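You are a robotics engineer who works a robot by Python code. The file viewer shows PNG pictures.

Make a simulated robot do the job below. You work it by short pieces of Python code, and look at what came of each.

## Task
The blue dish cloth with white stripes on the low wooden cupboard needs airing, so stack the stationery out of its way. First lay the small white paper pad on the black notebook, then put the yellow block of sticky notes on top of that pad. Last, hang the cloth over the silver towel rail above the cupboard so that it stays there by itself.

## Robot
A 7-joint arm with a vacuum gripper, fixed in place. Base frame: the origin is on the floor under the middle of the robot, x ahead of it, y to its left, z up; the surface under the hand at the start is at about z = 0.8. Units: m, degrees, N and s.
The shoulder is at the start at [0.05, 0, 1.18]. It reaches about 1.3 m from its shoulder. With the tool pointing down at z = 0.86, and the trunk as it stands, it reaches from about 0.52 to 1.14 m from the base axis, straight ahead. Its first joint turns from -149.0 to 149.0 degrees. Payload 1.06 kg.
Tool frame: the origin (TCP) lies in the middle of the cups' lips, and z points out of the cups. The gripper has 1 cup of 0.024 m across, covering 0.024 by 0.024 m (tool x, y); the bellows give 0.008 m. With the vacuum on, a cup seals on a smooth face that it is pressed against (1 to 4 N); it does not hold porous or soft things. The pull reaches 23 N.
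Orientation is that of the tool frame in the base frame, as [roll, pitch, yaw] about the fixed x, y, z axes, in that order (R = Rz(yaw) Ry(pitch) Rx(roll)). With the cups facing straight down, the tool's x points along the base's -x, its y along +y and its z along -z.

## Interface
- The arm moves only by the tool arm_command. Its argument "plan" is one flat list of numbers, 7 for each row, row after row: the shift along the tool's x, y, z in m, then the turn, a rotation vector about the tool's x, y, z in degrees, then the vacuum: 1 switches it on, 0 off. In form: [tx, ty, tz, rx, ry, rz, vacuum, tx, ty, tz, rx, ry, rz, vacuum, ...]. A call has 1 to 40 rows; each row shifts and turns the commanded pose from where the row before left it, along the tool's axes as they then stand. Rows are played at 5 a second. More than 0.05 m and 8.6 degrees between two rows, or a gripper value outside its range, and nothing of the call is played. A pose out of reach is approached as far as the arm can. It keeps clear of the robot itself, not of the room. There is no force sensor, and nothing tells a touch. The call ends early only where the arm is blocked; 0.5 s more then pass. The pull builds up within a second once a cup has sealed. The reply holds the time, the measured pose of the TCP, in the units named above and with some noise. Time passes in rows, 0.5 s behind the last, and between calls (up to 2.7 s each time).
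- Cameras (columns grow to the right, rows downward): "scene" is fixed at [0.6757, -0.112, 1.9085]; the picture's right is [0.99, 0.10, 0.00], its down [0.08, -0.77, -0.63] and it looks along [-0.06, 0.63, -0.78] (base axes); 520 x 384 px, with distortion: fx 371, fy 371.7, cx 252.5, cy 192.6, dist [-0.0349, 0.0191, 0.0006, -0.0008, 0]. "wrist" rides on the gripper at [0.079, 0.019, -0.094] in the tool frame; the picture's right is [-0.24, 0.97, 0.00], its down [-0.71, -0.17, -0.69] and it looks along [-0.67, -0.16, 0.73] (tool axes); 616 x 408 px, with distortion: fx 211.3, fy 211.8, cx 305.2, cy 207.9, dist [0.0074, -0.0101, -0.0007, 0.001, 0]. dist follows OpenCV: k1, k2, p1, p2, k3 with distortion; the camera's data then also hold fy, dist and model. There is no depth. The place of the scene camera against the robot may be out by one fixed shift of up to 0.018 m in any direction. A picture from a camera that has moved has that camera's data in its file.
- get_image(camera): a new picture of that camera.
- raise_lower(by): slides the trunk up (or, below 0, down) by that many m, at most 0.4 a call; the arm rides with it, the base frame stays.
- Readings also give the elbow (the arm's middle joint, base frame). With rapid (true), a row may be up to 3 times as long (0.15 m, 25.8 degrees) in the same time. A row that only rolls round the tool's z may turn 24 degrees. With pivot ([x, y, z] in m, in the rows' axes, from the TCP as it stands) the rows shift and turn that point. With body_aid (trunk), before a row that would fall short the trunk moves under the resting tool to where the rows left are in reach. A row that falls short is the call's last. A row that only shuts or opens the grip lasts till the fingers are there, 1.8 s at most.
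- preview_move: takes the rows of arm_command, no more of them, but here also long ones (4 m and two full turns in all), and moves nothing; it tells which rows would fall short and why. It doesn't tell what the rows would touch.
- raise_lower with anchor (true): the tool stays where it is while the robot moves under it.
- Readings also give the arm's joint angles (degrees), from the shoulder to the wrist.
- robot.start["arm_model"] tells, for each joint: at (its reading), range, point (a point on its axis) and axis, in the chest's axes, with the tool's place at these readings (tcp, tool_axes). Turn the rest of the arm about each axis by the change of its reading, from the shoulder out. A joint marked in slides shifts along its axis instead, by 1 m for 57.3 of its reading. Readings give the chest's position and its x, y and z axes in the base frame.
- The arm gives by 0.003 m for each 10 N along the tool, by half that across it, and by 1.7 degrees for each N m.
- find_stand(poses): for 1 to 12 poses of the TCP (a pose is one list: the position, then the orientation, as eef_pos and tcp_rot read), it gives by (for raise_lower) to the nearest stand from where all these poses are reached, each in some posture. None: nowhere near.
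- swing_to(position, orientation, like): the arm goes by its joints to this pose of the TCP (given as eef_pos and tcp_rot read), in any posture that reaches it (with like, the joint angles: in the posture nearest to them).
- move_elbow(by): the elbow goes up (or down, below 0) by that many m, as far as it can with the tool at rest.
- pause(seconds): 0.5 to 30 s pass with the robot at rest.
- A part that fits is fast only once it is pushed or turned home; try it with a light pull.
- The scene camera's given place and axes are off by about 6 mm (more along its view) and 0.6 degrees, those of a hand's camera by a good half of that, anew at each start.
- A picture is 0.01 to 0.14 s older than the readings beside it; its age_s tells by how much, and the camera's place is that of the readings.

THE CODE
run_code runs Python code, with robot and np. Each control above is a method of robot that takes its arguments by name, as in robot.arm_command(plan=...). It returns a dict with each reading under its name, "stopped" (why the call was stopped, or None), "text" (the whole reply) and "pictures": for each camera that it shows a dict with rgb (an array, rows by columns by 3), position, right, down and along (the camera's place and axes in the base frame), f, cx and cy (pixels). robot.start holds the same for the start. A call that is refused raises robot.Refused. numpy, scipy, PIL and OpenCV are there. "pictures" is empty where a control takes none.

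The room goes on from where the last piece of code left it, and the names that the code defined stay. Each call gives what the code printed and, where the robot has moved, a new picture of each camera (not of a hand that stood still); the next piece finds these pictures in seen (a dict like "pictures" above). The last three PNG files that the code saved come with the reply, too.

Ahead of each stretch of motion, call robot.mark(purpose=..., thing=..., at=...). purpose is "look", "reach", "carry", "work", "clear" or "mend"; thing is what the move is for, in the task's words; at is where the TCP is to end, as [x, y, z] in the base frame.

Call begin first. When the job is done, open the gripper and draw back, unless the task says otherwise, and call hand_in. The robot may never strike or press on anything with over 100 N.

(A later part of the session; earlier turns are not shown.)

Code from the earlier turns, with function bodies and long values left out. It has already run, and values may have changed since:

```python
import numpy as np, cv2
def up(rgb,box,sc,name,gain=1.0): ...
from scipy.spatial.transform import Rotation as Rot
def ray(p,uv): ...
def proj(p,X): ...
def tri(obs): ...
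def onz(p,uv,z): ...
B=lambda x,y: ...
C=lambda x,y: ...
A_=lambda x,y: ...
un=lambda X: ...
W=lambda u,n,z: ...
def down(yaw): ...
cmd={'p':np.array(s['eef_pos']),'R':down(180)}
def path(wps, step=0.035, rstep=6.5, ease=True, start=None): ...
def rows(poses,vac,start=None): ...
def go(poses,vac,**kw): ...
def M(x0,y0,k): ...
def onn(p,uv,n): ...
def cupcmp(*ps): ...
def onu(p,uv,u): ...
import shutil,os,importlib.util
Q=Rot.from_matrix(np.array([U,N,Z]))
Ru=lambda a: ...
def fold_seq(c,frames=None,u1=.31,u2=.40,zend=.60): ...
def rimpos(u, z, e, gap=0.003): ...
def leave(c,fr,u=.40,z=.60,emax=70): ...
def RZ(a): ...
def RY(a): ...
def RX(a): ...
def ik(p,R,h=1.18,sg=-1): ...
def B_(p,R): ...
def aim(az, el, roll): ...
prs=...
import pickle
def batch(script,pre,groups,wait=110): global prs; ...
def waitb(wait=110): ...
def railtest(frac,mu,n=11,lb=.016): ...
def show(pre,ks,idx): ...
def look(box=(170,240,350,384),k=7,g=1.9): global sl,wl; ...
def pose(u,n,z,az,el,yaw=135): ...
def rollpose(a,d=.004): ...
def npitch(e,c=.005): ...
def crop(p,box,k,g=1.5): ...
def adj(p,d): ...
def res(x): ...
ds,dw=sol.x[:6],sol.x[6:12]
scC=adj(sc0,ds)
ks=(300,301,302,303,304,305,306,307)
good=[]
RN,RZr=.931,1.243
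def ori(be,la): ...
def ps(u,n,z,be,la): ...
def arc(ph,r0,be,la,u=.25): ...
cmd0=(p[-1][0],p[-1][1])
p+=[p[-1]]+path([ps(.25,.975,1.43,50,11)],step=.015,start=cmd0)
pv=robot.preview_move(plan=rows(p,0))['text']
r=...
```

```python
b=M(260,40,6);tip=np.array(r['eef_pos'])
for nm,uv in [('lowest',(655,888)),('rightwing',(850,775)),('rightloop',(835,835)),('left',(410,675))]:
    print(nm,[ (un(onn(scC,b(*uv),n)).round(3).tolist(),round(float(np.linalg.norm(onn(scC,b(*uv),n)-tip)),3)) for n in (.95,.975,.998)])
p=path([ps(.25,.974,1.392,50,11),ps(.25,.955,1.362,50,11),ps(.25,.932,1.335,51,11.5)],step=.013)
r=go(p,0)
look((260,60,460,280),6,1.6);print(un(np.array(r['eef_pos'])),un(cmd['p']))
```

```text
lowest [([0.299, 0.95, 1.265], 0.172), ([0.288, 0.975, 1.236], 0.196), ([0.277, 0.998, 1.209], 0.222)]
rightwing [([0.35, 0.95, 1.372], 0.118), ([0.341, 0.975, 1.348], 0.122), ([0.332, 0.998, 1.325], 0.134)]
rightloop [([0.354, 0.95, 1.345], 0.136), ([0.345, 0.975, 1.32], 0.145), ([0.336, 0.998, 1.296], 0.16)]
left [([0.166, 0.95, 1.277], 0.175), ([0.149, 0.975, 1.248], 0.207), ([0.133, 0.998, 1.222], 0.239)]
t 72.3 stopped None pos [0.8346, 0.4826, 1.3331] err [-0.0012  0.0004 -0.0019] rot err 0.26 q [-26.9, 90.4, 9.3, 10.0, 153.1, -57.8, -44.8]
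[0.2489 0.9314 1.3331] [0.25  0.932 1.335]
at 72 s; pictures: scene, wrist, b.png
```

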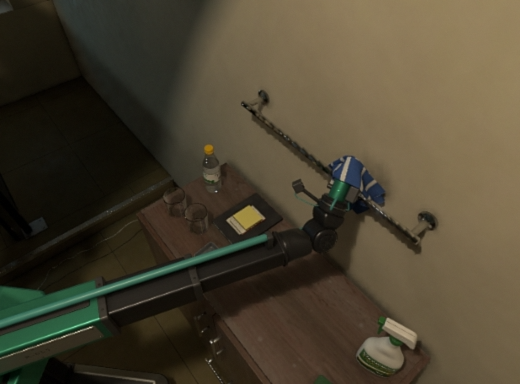

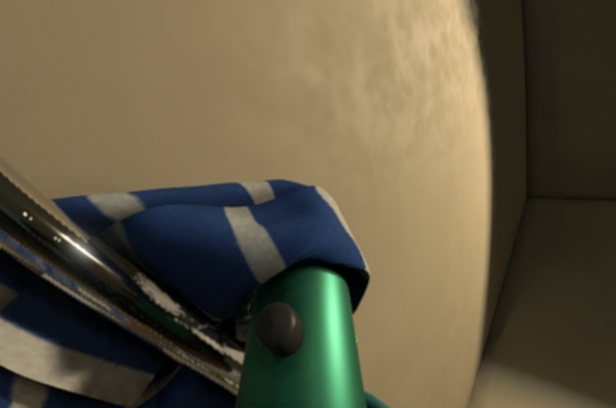

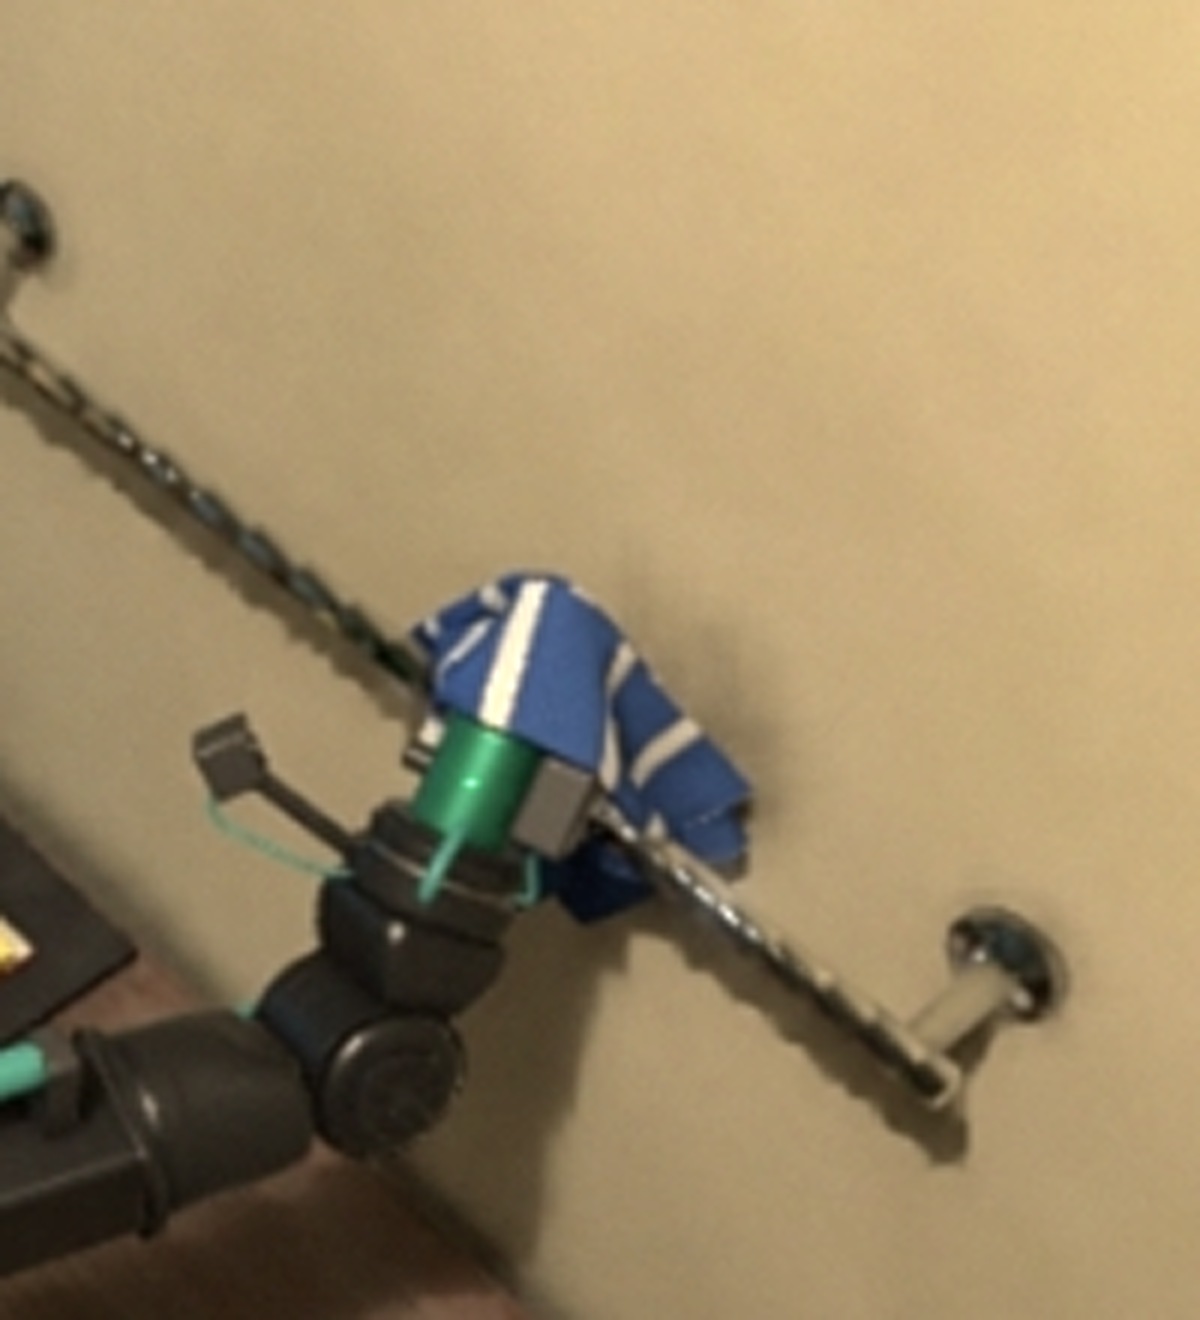

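```python
wC=wl
up(wC['rgb'],(0,140,400,408),3,'a.png',1.8)
print(proj(adj(wC,dw),[W(u,RN,RZr) for u in (.17,.2,.24,.28,.32)]).round(1))
p=path([arc(12,.079,57,13),arc(30,.076,67,16),arc(50,.075,76,19),arc(70,.075,82,21)],step=.011,rstep=4)
pv=robot.preview_move(plan=rows(p,0))['text'];print(len(p),pv)
if 'would fall short' not in pv:
    r=go(p,0)
    look((260,110,440,290),7,1.6);print(un(np.array(r['eef_pos'])),un(cmd['p']))
    up(wl['rgb'],(0,80,460,408),3,'c.png',1.9)
```

```text
[[-29.7 182.7]
 [ 61.6 255.7]
 [155.  320.2]
 [218.1 362.5]
 [263.  392.2]]
12 every row is in reach
t 75.2 stopped None pos [0.7833, 0.4306, 1.2665] err [-0.002  -0.0011 -0.0022] rot err 0.37 q [-25.4, 83.8, 10.4, 11.0, 157.7, -95.6, -56.6]
[0.2494 0.8584 1.2665] [0.25   0.8605 1.2687]
at 75 s; pictures: scene, wrist, a.png, b.png, c.png
```

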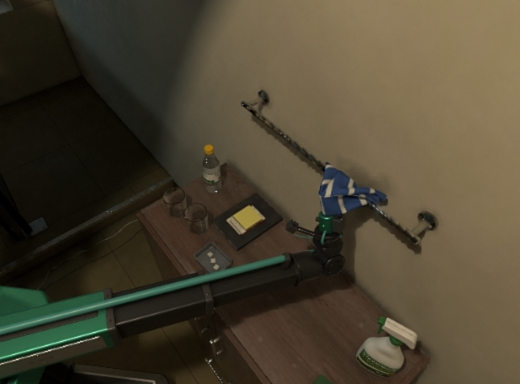

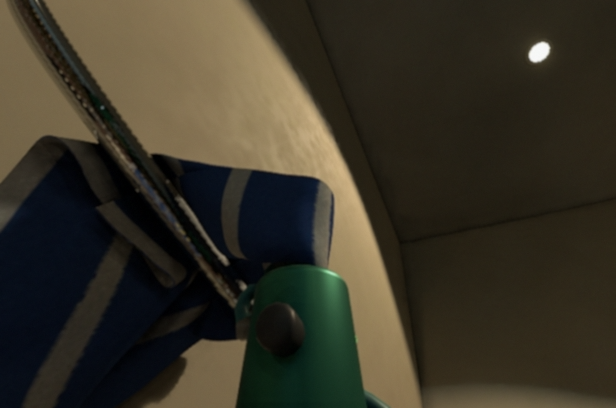

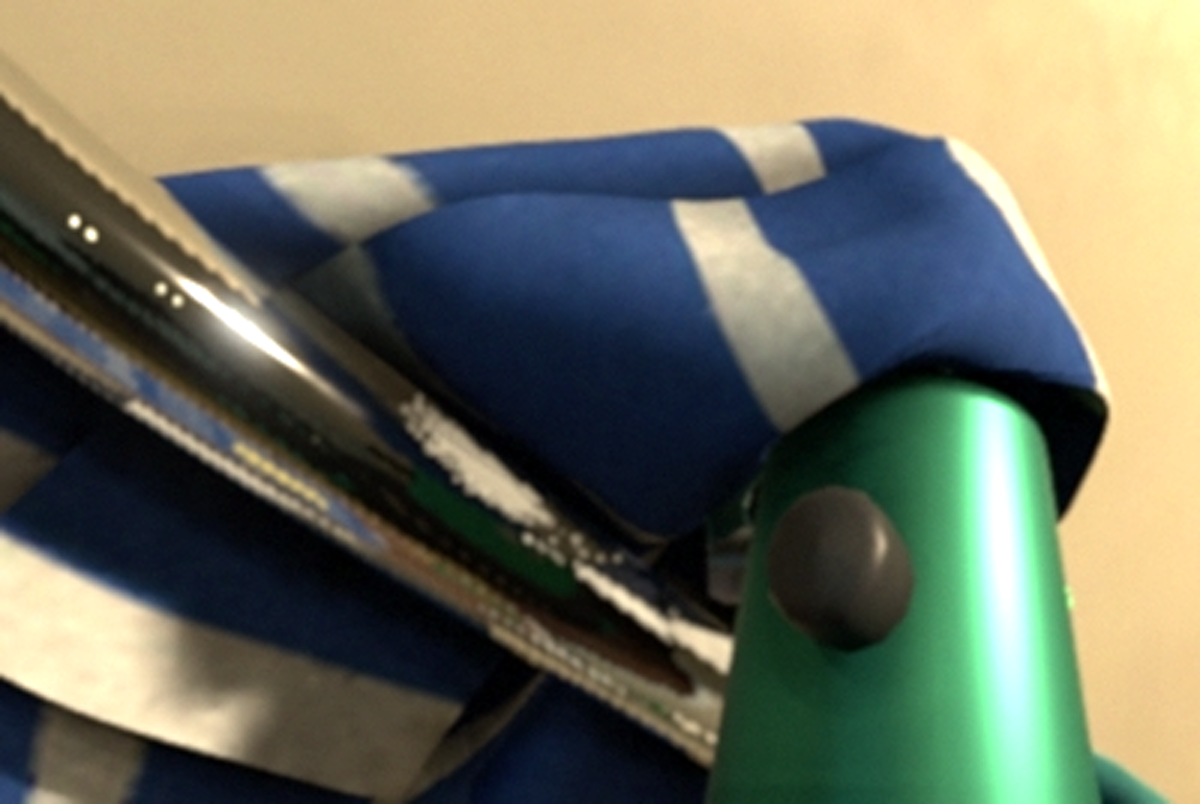

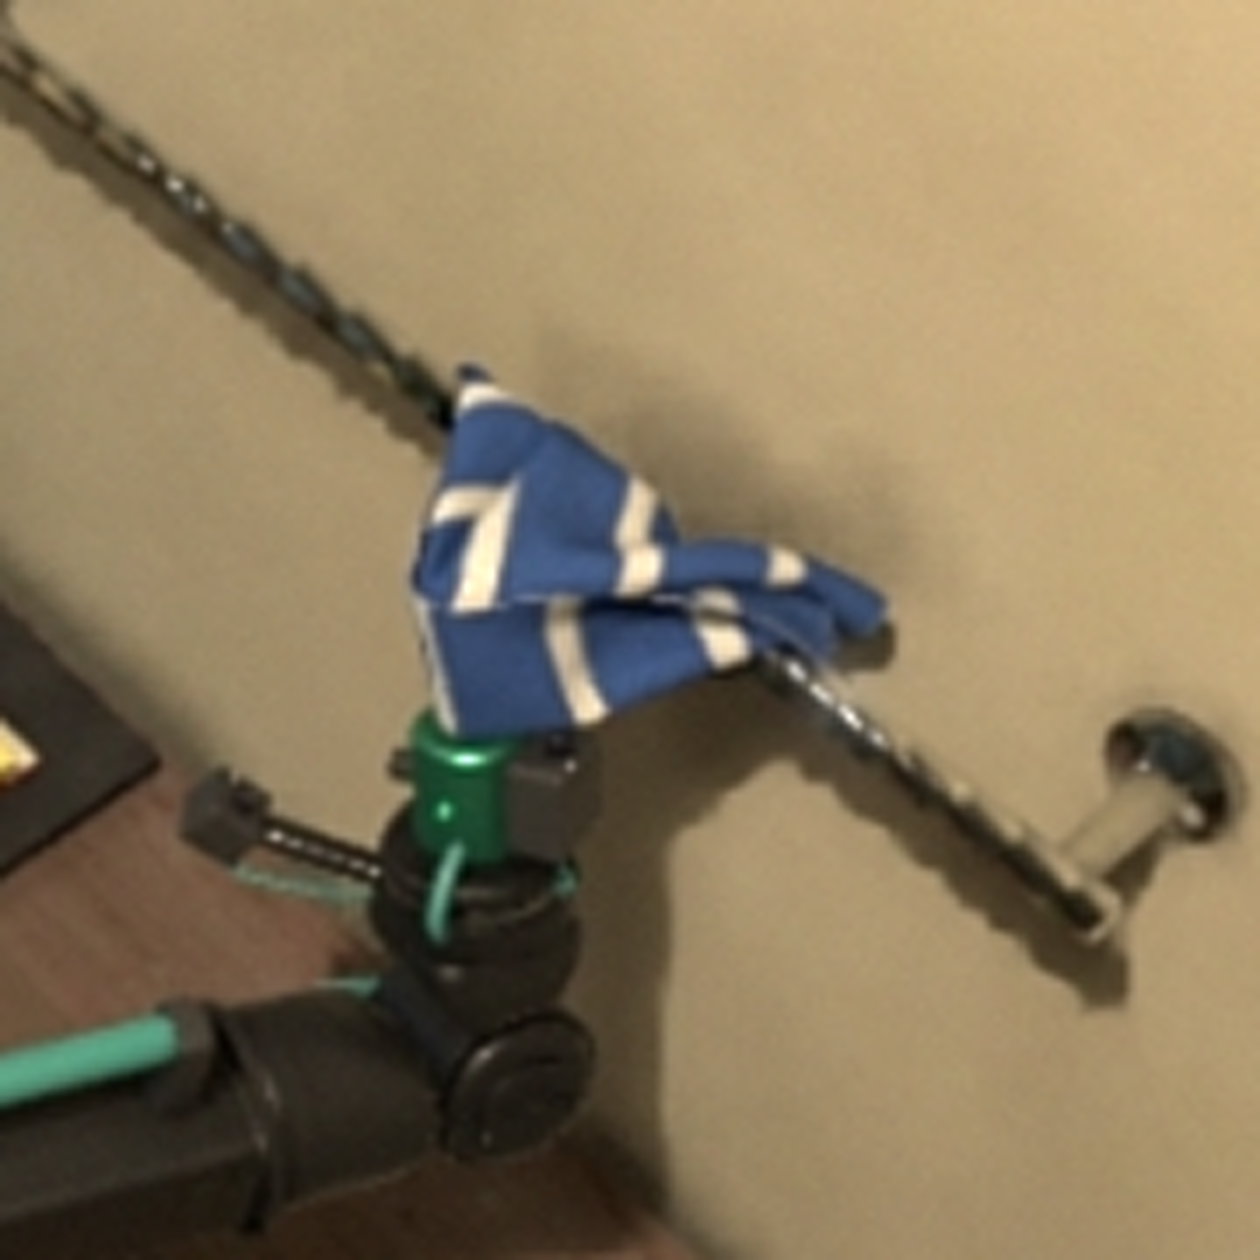

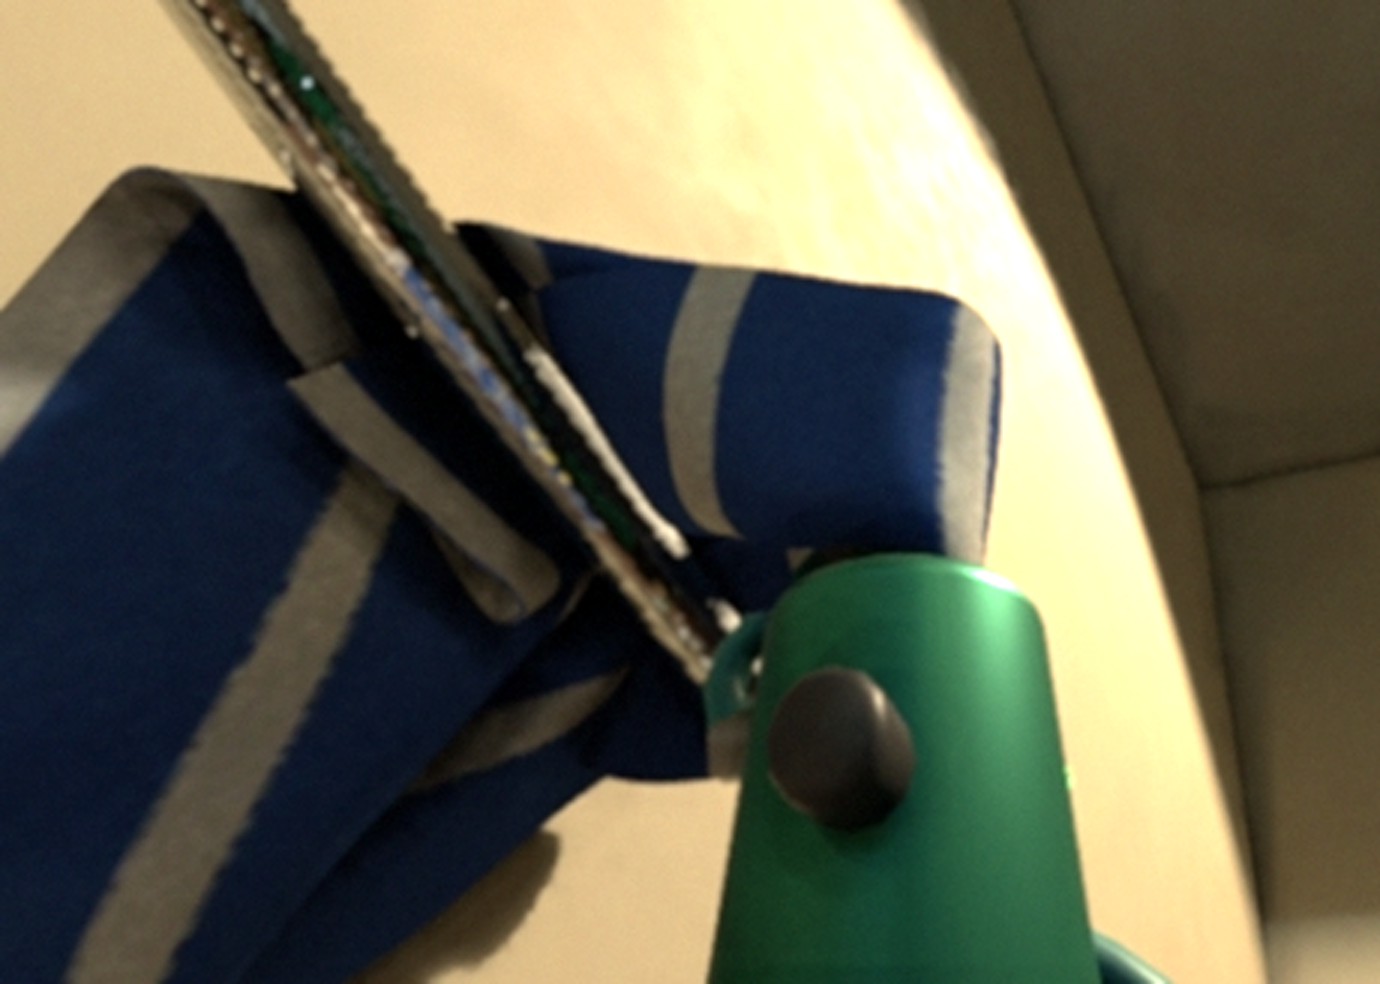

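```python
p=path([arc(63,.087,86,22),arc(60,.100,90,23)],step=.007,rstep=3)
print(ik(*p[-1]))
pv=robot.preview_move(plan=rows(p,0))['text'];print(len(p),pv)
wD,sD=wl,sl
if 'would fall short' not in pv:
    r=go(p,0)
    look((290,130,420,260),9,1.6);print(un(np.array(r['eef_pos'])),un(cmd['p']))
    up(wl['rgb'],(0,80,460,408),3,'c.png',1.9)
```

```text
[ -25.28   85.7     0.86  157.95 -101.57  -58.35]
7 every row is in reach
t 77.0 stopped None pos [0.774, 0.4214, 1.2922] err [ 0.0001  0.0011 -0.0008] rot err 0.06 q [-25.3, 85.7, 10.6, 11.2, 157.9, -101.6, -58.4]
[0.2493 0.8453 1.2922] [0.25   0.8444 1.293 ]
at 77 s; pictures: scene, wrist, b.png, c.png
```

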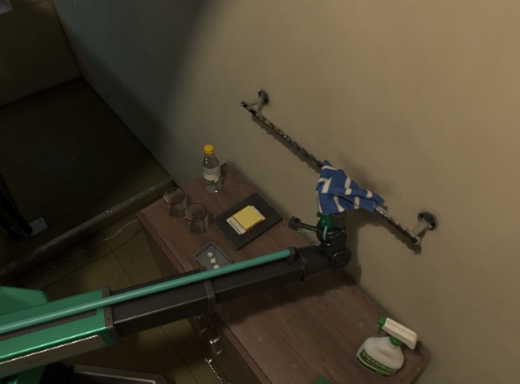

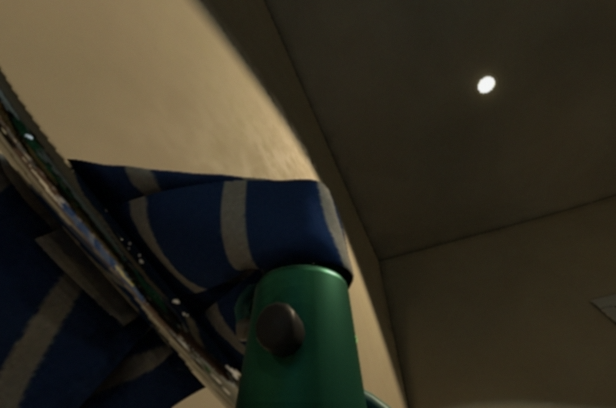

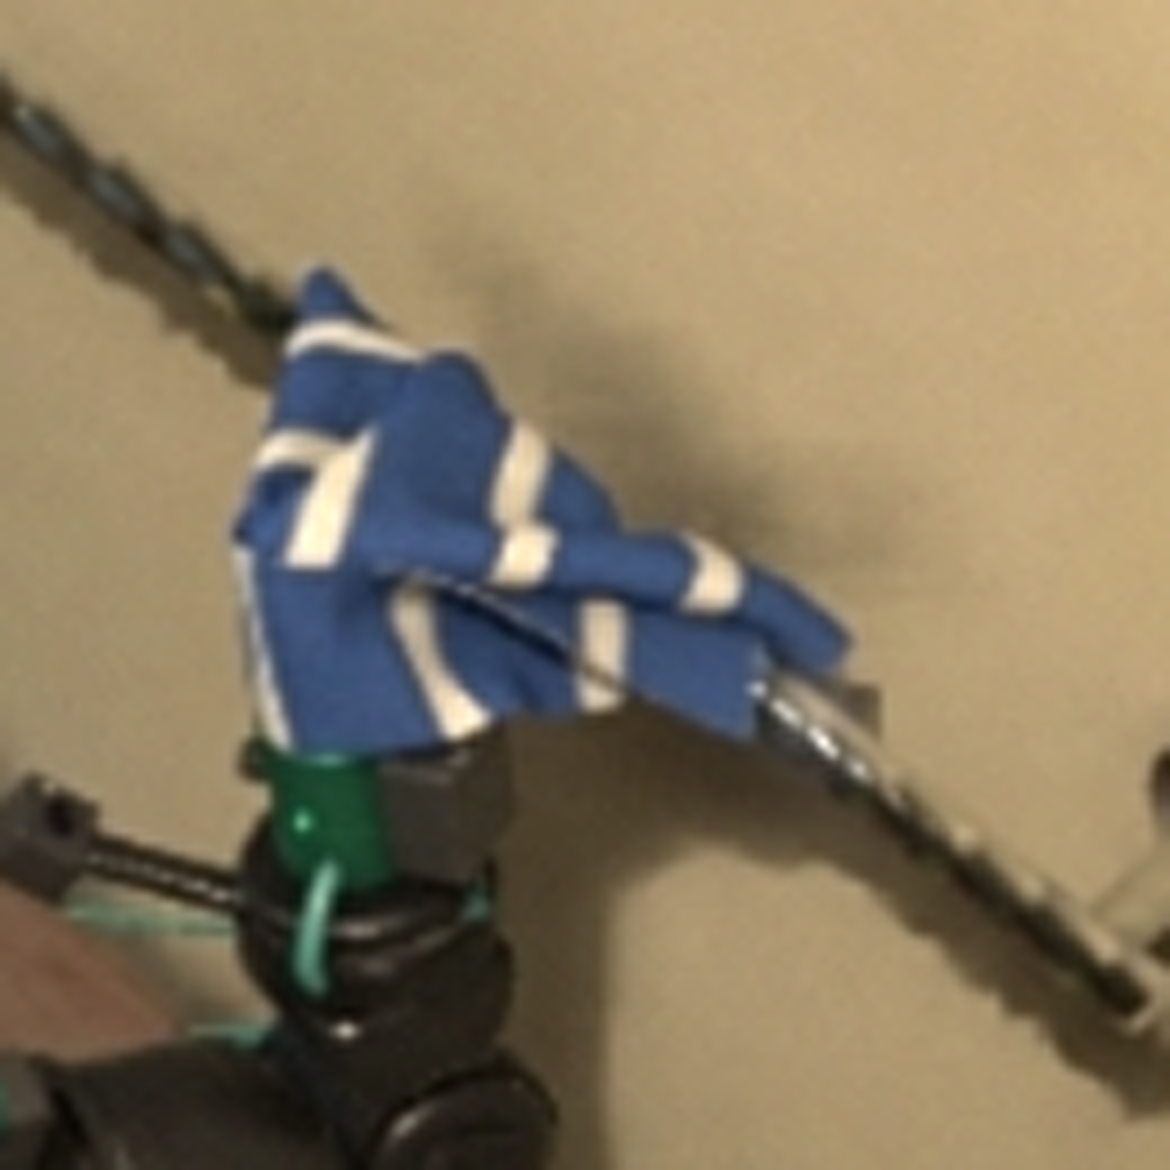

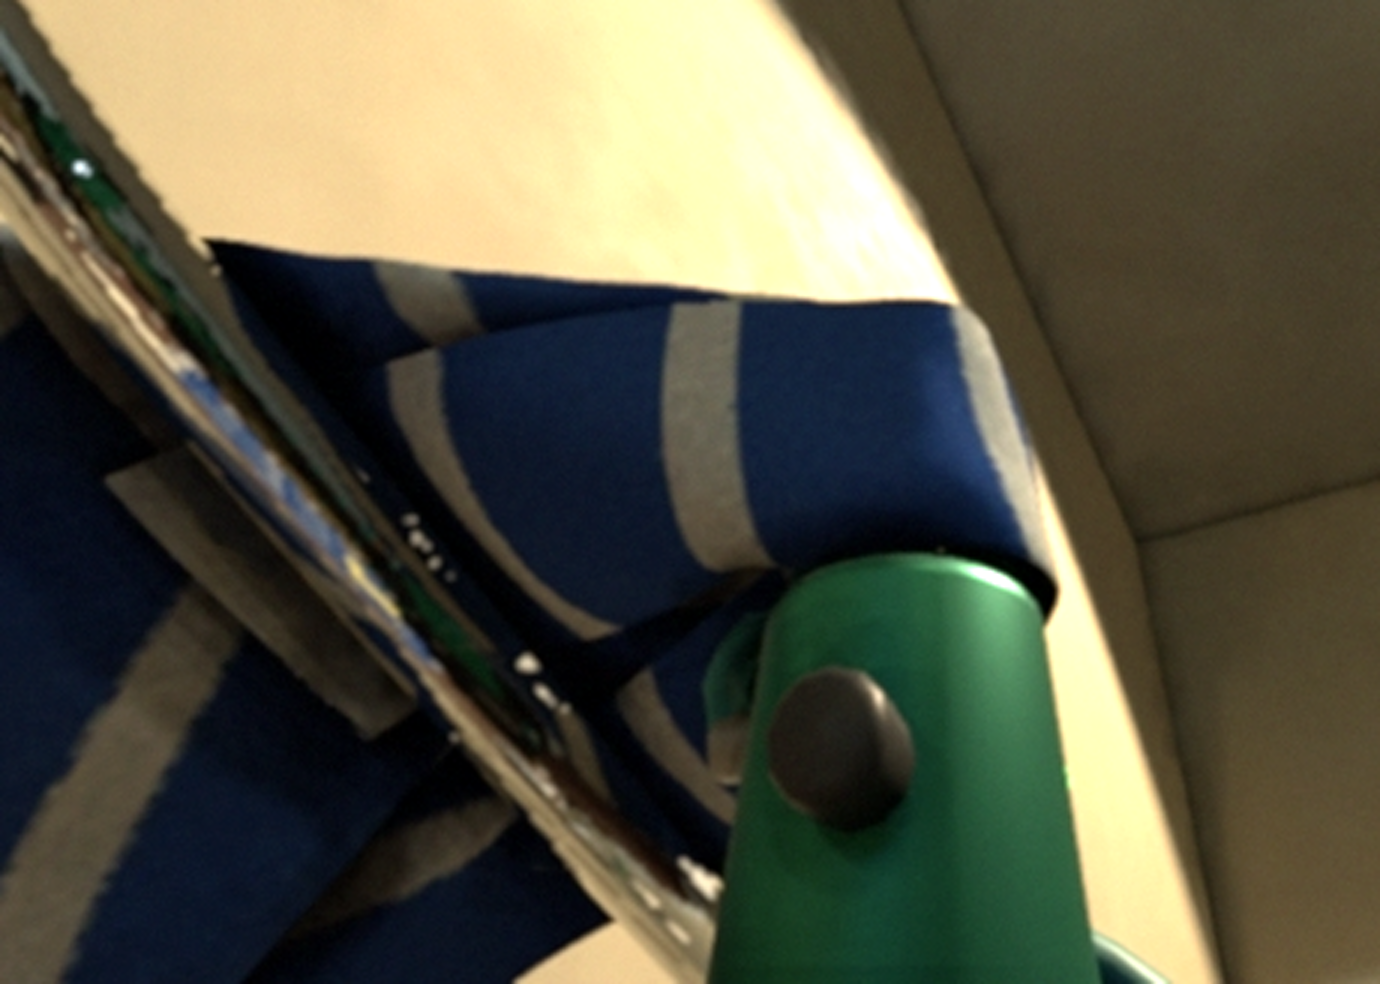

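```python
p=path([arc(78,.097,89,23),arc(98,.093,86,22),arc(118,.088,80,22),arc(132,.085,75,21)],step=.010,rstep=3)
pv=robot.preview_move(plan=rows(p,0))['text'];print(len(p),pv)
wE,sE=wl,sl
if 'would fall short' not in pv:
    r=go(p,0)
    look((290,140,420,280),9,1.6);print(un(np.array(r['eef_pos'])),un(cmd['p']))
    up(wl['rgb'],(0,0,460,408),3,'c.png',1.9)
```

```text
14 every row is in reach
t 80.5 stopped None pos [0.7916, 0.4378, 1.1852] err [ 0.0012  0.0009 -0.0009] rot err 0.25 q [-25.2, 78.6, 10.4, 11.0, 155.3, -94.1, -56.0]
[0.2502 0.8693 1.1852] [0.25   0.8678 1.1861]
at 81 s; pictures: scene, wrist, b.png, c.png
```

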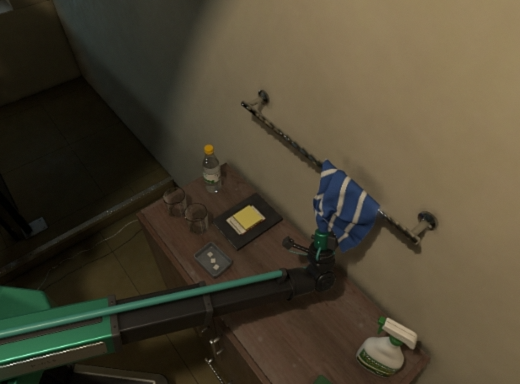

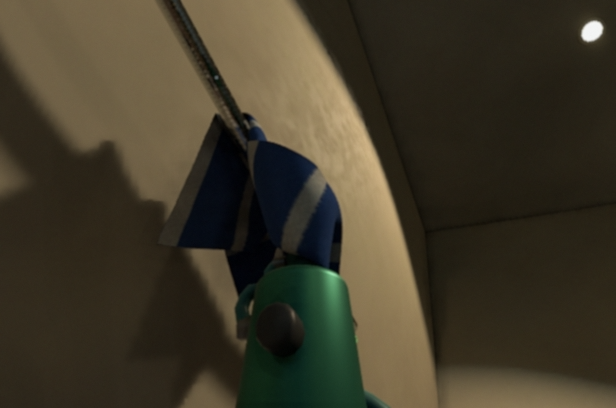

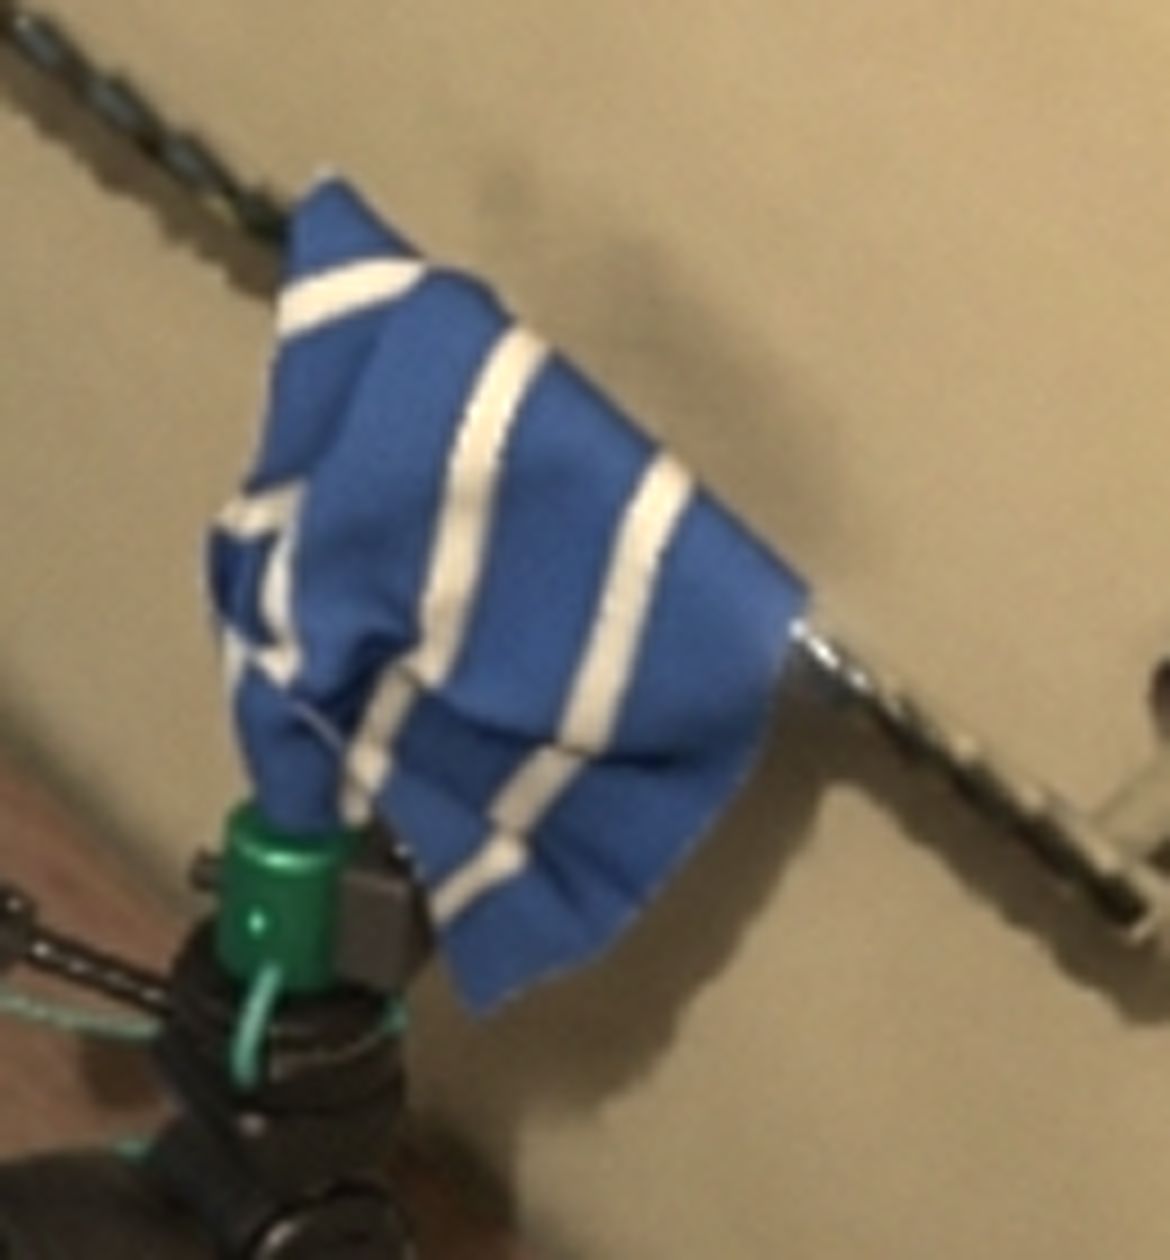

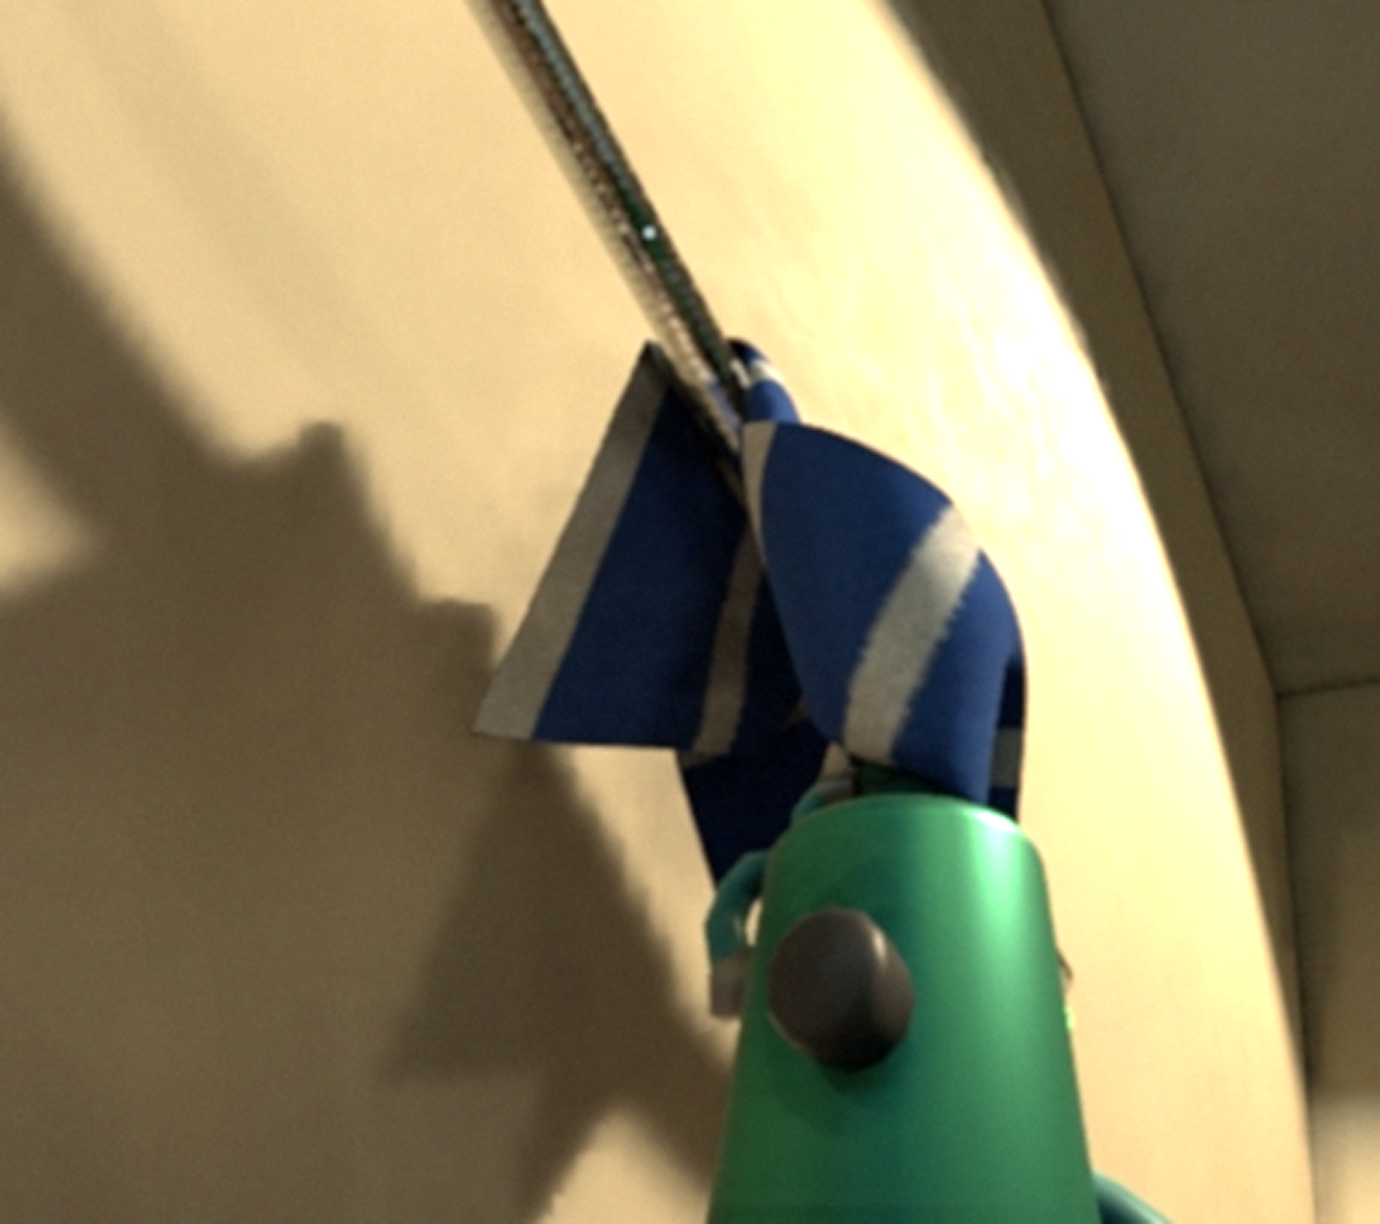

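```python
b=M(290,140,9);c=M(0,0,3);wa=adj(wl,dw)
print('cam',un(wa['position']))
for nm,uv in [('right edge at rail',(805,600)),('s5 top',(675,455)),('s4 top',(525,330)),('s1 top',(420,265)),('left peak',(330,178))]:
    print(nm,[un(onn(scC,b(*uv),n)).round(3).tolist() for n in (.93,.94)])
for nm,uv in [('right corner',(480,1020)),('s5 hem',(440,910)),('s5 fold',(585,750)),('s4 hem',(355,820))]:
    print(nm,[un(onn(scC,b(*uv),n)).round(3).tolist() for n in (.89,.905,.92)])
for nm,uv in [('rear left top',(650,345)),('rear left corner',(472,735)),('rear s1 hem',(700,755)),('rear low',(715,880))]:
    print(nm,[un(onn(wa,c(*uv),n)).round(3).tolist() for n in (.94,.95,.965,.98)])
w_=robot.get_image(camera='wrist')['pictures']['wrist']
up(w_['rgb'],(140,90,380,340),5,'a.png',3.2)
```

```text
cam [0.2108 0.7959 1.0826]
right edge at rail [[0.347, 0.93, 1.26], [0.343, 0.94, 1.248]]
s5 top [[0.301, 0.93, 1.273], [0.296, 0.94, 1.261]]
s4 top [[0.25, 0.93, 1.276], [0.244, 0.94, 1.264]]
s1 top [[0.214, 0.93, 1.27], [0.208, 0.94, 1.258]]
left peak [[0.18, 0.93, 1.276], [0.173, 0.94, 1.264]]
right corner [[0.325, 0.89, 1.068], [0.318, 0.905, 1.042], [0.311, 0.92, 1.016]]
s5 hem [[0.302, 0.89, 1.098], [0.294, 0.905, 1.074], [0.286, 0.92, 1.049]]
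s5 fold [[0.325, 0.89, 1.206], [0.318, 0.905, 1.185], [0.312, 0.92, 1.163]]
s4 hem [[0.266, 0.89, 1.104], [0.258, 0.905, 1.079], [0.249, 0.92, 1.054]]
rear left top [[0.166, 0.94, 1.234], [0.163, 0.95, 1.245], [0.158, 0.965, 1.261], [0.154, 0.98, 1.276]]
rear left corner [[0.229, 0.94, 1.135], [0.23, 0.95, 1.139], [0.232, 0.965, 1.144], [0.234, 0.98, 1.15]]
rear s1 hem [[0.266, 0.94, 1.173], [0.27, 0.95, 1.179], [0.276, 0.965, 1.189], [0.281, 0.98, 1.198]]
rear low [[0.293, 0.94, 1.156], [0.299, 0.95, 1.161], [0.307, 0.965, 1.169], [0.316, 0.98, 1.177]]
at 81 s; pictures: a.png
```

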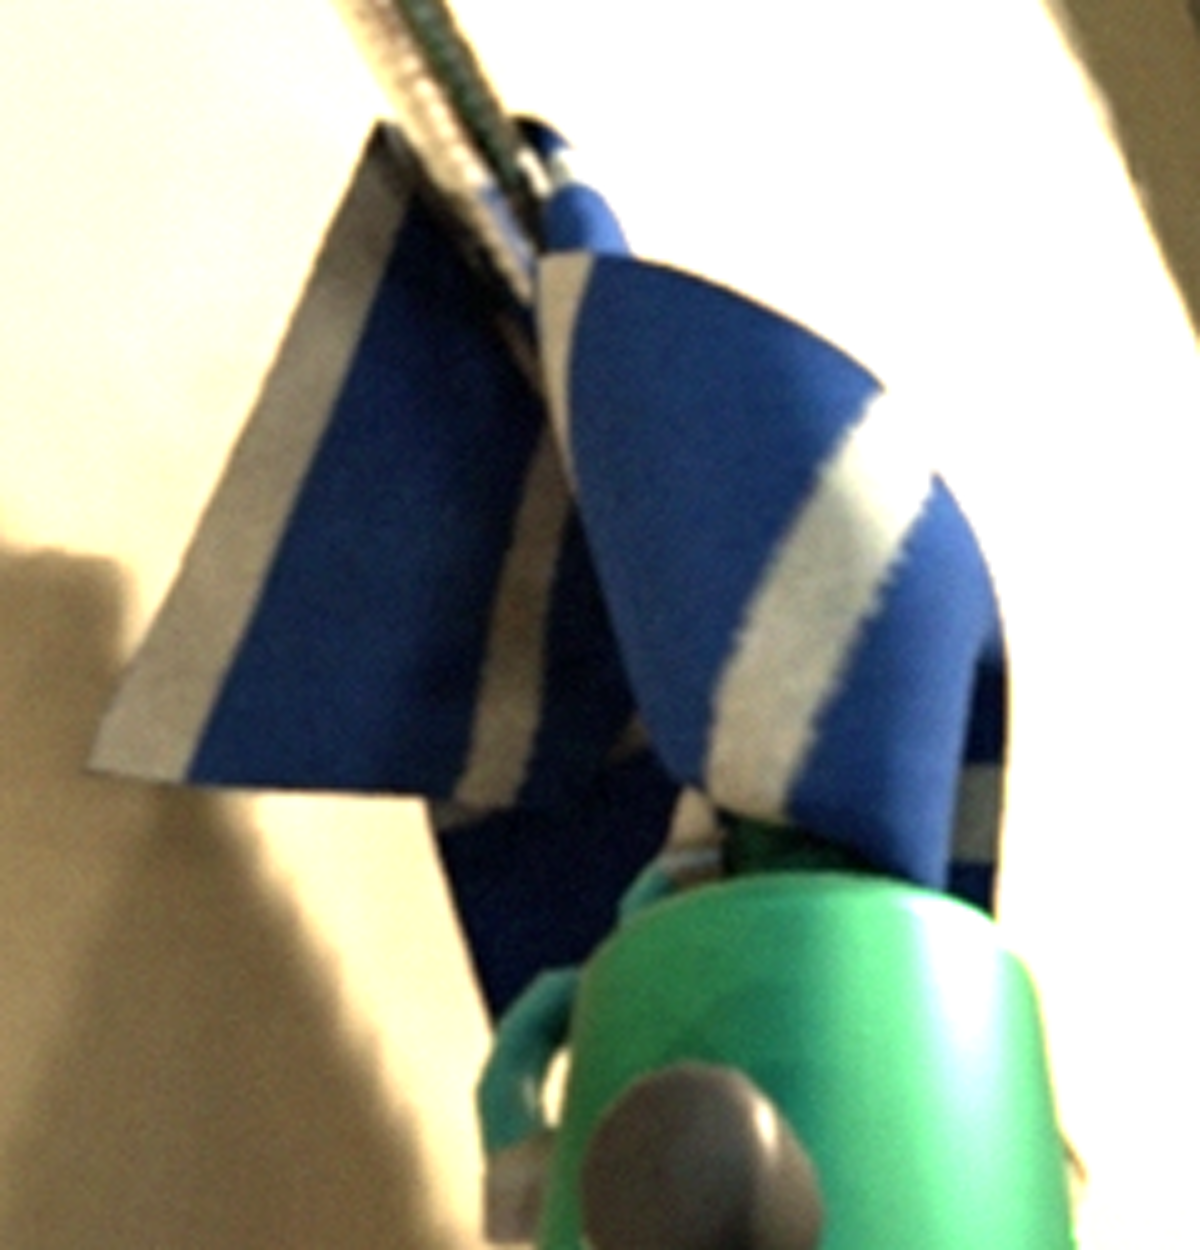

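```python
src7='''
from myhang3 import *
import copy
RN,RZ_=.935,1.236
def P(dn,dz,du=0): return [.25+du,RN+dn,RZ_+dz]
V={0:[(P(-.055,-.12),62,18,.8),(P(-.055,-.20),45,15,.9),(P(-.16,-.21),35,12,.7)],
   1:[(P(-.035,-.06),84,22,.5),(P(-.012,-.075),88,22,.5),(P(-.008,-.13),85,22,.7),(P(-.012,-.20),62,20,.9),(P(-.04,-.225),45,15,.5),(P(-.16,-.225),35,12,.7)],
   2:[(P(-.05,-.062),30,15,.8),(P(-.035,-.075),-30,10,1.0),(P(-.035,-.085),-50,10,.5),(P(-.07,-.07),-55,10,.6),(P(-.16,-.04),-55,10,.7)]}
for k in map(int,sys.argv[1:]):
    par,c,_=pickle.load(open(f'st{k}.pkl','rb'))
    c.move([.25,.93,1.55],ori(56,10),.4,False)
    for st,p,be,la,T in plan(.092,RN,RZ_,1.0):
        if st<=2: c.move(p,ori(be,la),T*.8,False)
    for ph,r_,be in ((110,.089,82),(132,.085,75)):
        a=np.radians(ph);c.move(P(-r_*np.sin(a),r_*np.cos(a)),ori(be,22),.35,False)
    f0=round(float((c.x[:,1]>RN).mean()),2);out=[]
    if c.x[:,2].mean()<1: print(k,'lost',flush=True);continue
    for v in V:
        d=copy.deepcopy(c)
        for p,be,la,T in V[v]: d.move(p,ori(be,la),T,False)
        d.move(p,ori(be,la),.4,False)
        out.append(round(float((d.x[:,1]>RN).mean()),2) if d.x[:,2].mean()>1.12 else None)
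    print(k,par['n'],par['mu'],par['mut'],f0,out,flush=True)
'''
open('myrel.py','w').write(src7)
batch('myrel.py',[],[(105,200,301,304,214,303),(106,202,307,300,205,211)],wait=118)
```

```text
105 13 0.4 0.7 0.5 [None, 0.46, None]
200 15 0.6 0.4 0.55 [0.52, 0.56, 0.64]
301 11 0.6 0.7 0.47 [None, 0.42, 0.25]
304 13 0.6 0.7 0.5 [0.25, 0.47, 0.54]
 106 11 0.6 0.4 0.43 [None, 0.32, 0.5]
202 15 0.4 0.4 0.41 [None, None, None]
307 15 0.6 0.7 0.46 [0.4, None, 0.51]
 [None, None]
at 81 s; pictures: none, as the robot has not moved
```

```python
waitb(118)
```

```text
105 13 0.4 0.7 0.5 [None, 0.46, None]
200 15 0.6 0.4 0.55 [0.52, 0.56, 0.64]
301 11 0.6 0.7 0.47 [None, 0.42, 0.25]
304 13 0.6 0.7 0.5 [0.25, 0.47, 0.54]
214 9 0.6 0.4 0.37 [None, None, 0.56]
303 15 0.4 0.4 0.4 [None, None, None]
 106 11 0.6 0.4 0.43 [None, 0.32, 0.5]
202 15 0.4 0.4 0.41 [None, None, None]
307 15 0.6 0.7 0.46 [0.4, None, 0.51]
300 15 0.6 0.4 0.54 [0.53, 0.54, 0.58]
205 13 0.4 0.7 0.41 [0.43, 0.43, 0.51]
211 9 0.6 0.4 0.43 [None, 0.38, 0.59]
 [0, 0]
at 81 s; pictures: none, as the robot has not moved
```

```python
src8='''
from myhang3 import *
RN,RZ_=.935,1.236
def P(dn,dz,du=0): return [.25+du,RN+dn,RZ_+dz]
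for k in map(int,sys.argv[1:]):
    par,c,_=pickle.load(open(f'st{k}.pkl','rb'))
    c.move([.25,.93,1.55],ori(56,10),.4,False)
    for st,p,be,la,T in plan(.09,RN,RZ_,1.0):
        if st<=2: c.move(p,ori(be,la),T*.8,False)
    for ph,r_,be in ((110,.088,82),(132,.085,75)):
        a=np.radians(ph);c.move(P(-r_*np.sin(a),r_*np.cos(a)),ori(be,22),.35,False)
    c.move(c.p,ori(75,22),.3,False)
    pickle.dump((par,c,[c.draw(S=200,span=.42,c=(.25,.9,1.19))]),open(f'mid{k}.pkl','wb'));print(k,par['n'],par['mu'],par['mut'],round(float((c.x[:,1]>RN).mean()),2),c.x[:,2].mean().round(2),flush=True)
'''
open('mymid.py','w').write(src8)
allk=(105,200,301,304,214,303,305,106,202,307,300,205,211,206)
batch('mymid.py',[],[allk[:7],allk[7:]],wait=118)
show('mid',allk[:7],[0]);os.replace('d.png','e.png');show('mid',allk[7:],[0])
```

```text
105 13 0.4 0.7 0.46 1.2
200 15 0.6 0.4 0.49 1.19
301 11 0.6 0.7 0.51 1.2
304 13 0.6 0.7 0.46 1.19
214 9 0.6 0.4 0.38 1.21
303 15 0.4 0.4 0.36 1.2
305 13 0.4 0.7 0.39 0.82
 106 11 0.6 0.4 0.42 1.21
202 15 0.4 0.4 0.44 1.19
307 15 0.6 0.7 0.46 1.19
300 15 0.6 0.4 0.57 1.19
205 13 0.4 0.7 0.42 1.21
211 9 0.6 0.4 0.4 1.21
206 11 0.6 0.4 0.38 1.2
 [0, 0]
at 81 s; pictures: e.png, d.png
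```

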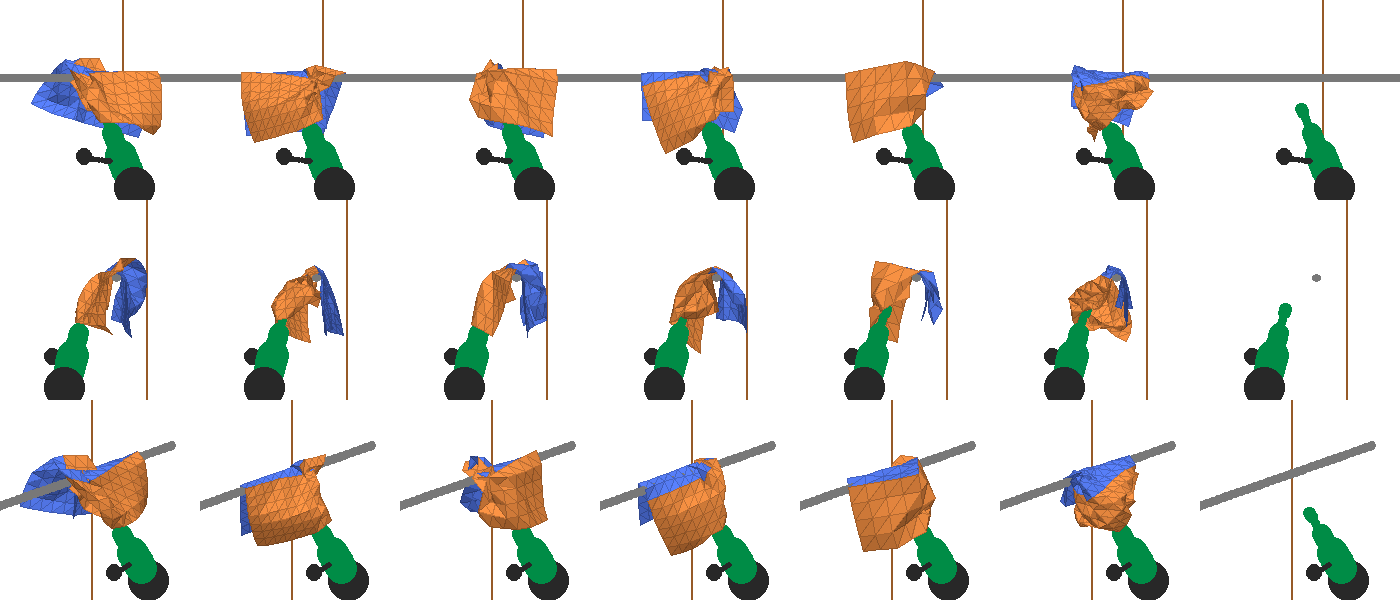

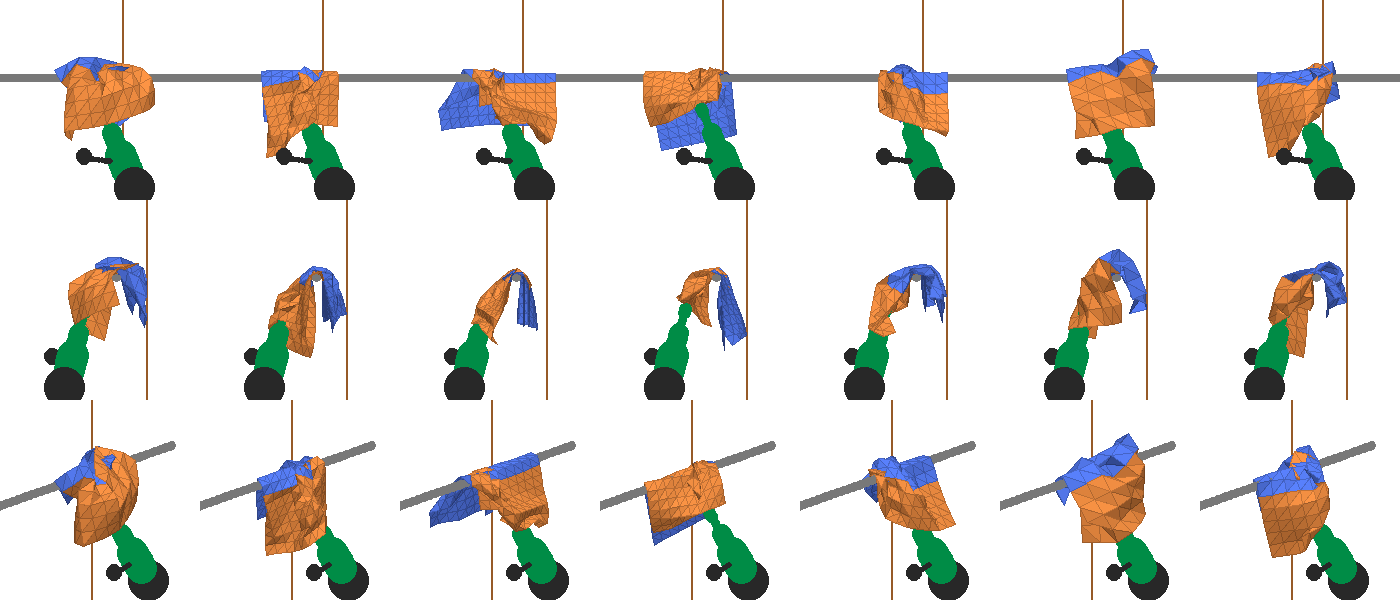

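```python
src9='''
from myhang3 import *
import copy
RN,RZ_=.935,1.236
def P(dn,dz,du=0): return [.25+du,RN+dn,RZ_+dz]
V={1:[(P(-.035,-.06),84,22,.5),(P(-.012,-.075),88,22,.5),(P(-.008,-.13),85,22,.7),(P(-.012,-.20),62,20,.9),(P(-.04,-.225),45,15,.5),(P(-.16,-.225),35,12,.6)],
   2:[(P(-.05,-.062),30,15,.8),(P(-.035,-.075),-30,10,1.0),(P(-.035,-.085),-50,10,.5),(P(-.07,-.07),-55,10,.6),(P(-.16,-.04),-55,10,.6)],
   3:[(P(-.03,-.055),40,15,.8),(P(-.005,-.07),0,10,.8),(P(-.005,-.10),-35,10,.8),(P(-.01,-.15),-50,10,.8),(P(-.06,-.16),-50,10,.5),(P(-.16,-.12),-50,10,.6)],
   4:[(P(-.03,-.06),50,15,.8),(P(-.0,-.075),25,10,.8),(P(.0,-.13),10,10,.8),(P(.0,-.20),0,10,.9),(P(-.04,-.225),0,10,.5),(P(-.16,-.225),0,10,.6)],
   5:[(P(-.045,-.045),30,15,.8),(P(-.035,-.05),-30,10,1.0),(P(-.03,-.06),-65,10,.7),(P(-.045,-.02),-70,10,.7),(P(-.08,.04),-70,10,.7),(P(-.16,.06),-60,10,.6)]}
if __name__=='__main__':
  for k in map(int,sys.argv[2:]):
    par,c,_=pickle.load(open(f'mid{k}.pkl','rb'));f0=round(float((c.x[:,1]>RN).mean()),2);out=[]
    for v in map(int,sys.argv[1].split(',')):
        d=copy.deepcopy(c);fr=[]
        for p,be,la,T in V[v]: d.move(p,ori(be,la),T,False);fr.append(d.draw(S=200,span=.42,c=(.25,.9,1.19)))
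        d.move(p,ori(be,la),.5,False);pickle.dump((par,d,fr),open(f'rel{v}_{k}.pkl','wb'))
        out.append((v,round(float((d.x[:,1]>RN).mean()),2) if d.x[:,2].mean()>1.12 else None))
    print(k,par['n'],par['mu'],par['mut'],f0,out,flush=True)
'''
open('myrel2.py','w').write(src9)
batch('myrel2.py',['1,2,3,4,5'],[(105,301,304,106,206),(307,202,205,211,200)],wait=118)
```

```text
105 13 0.4 0.7 0.46 [(1, None), (2, 0.53), (3, None), (4, 0.48), (5, None)]
301 11 0.6 0.7 0.51 [(1, 0.51), (2, 0.55), (3, 0.69), (4, 0.52), (5, None)]
304 13 0.6 0.7 0.46 [(1, 0.5), (2, 0.59), (3, 0.5), (4, 0.53), (5, None)]
 307 15 0.6 0.7 0.46 [(1, None), (2, None), (3, 0.48), (4, 0.48), (5, None)]
202 15 0.4 0.4 0.44 [(1, 0.5), (2, 0.52), (3, 0.4), (4, 0.45), (5, 0.48)]
 [None, None]
at 81 s; pictures: none, as the robot has not moved
```

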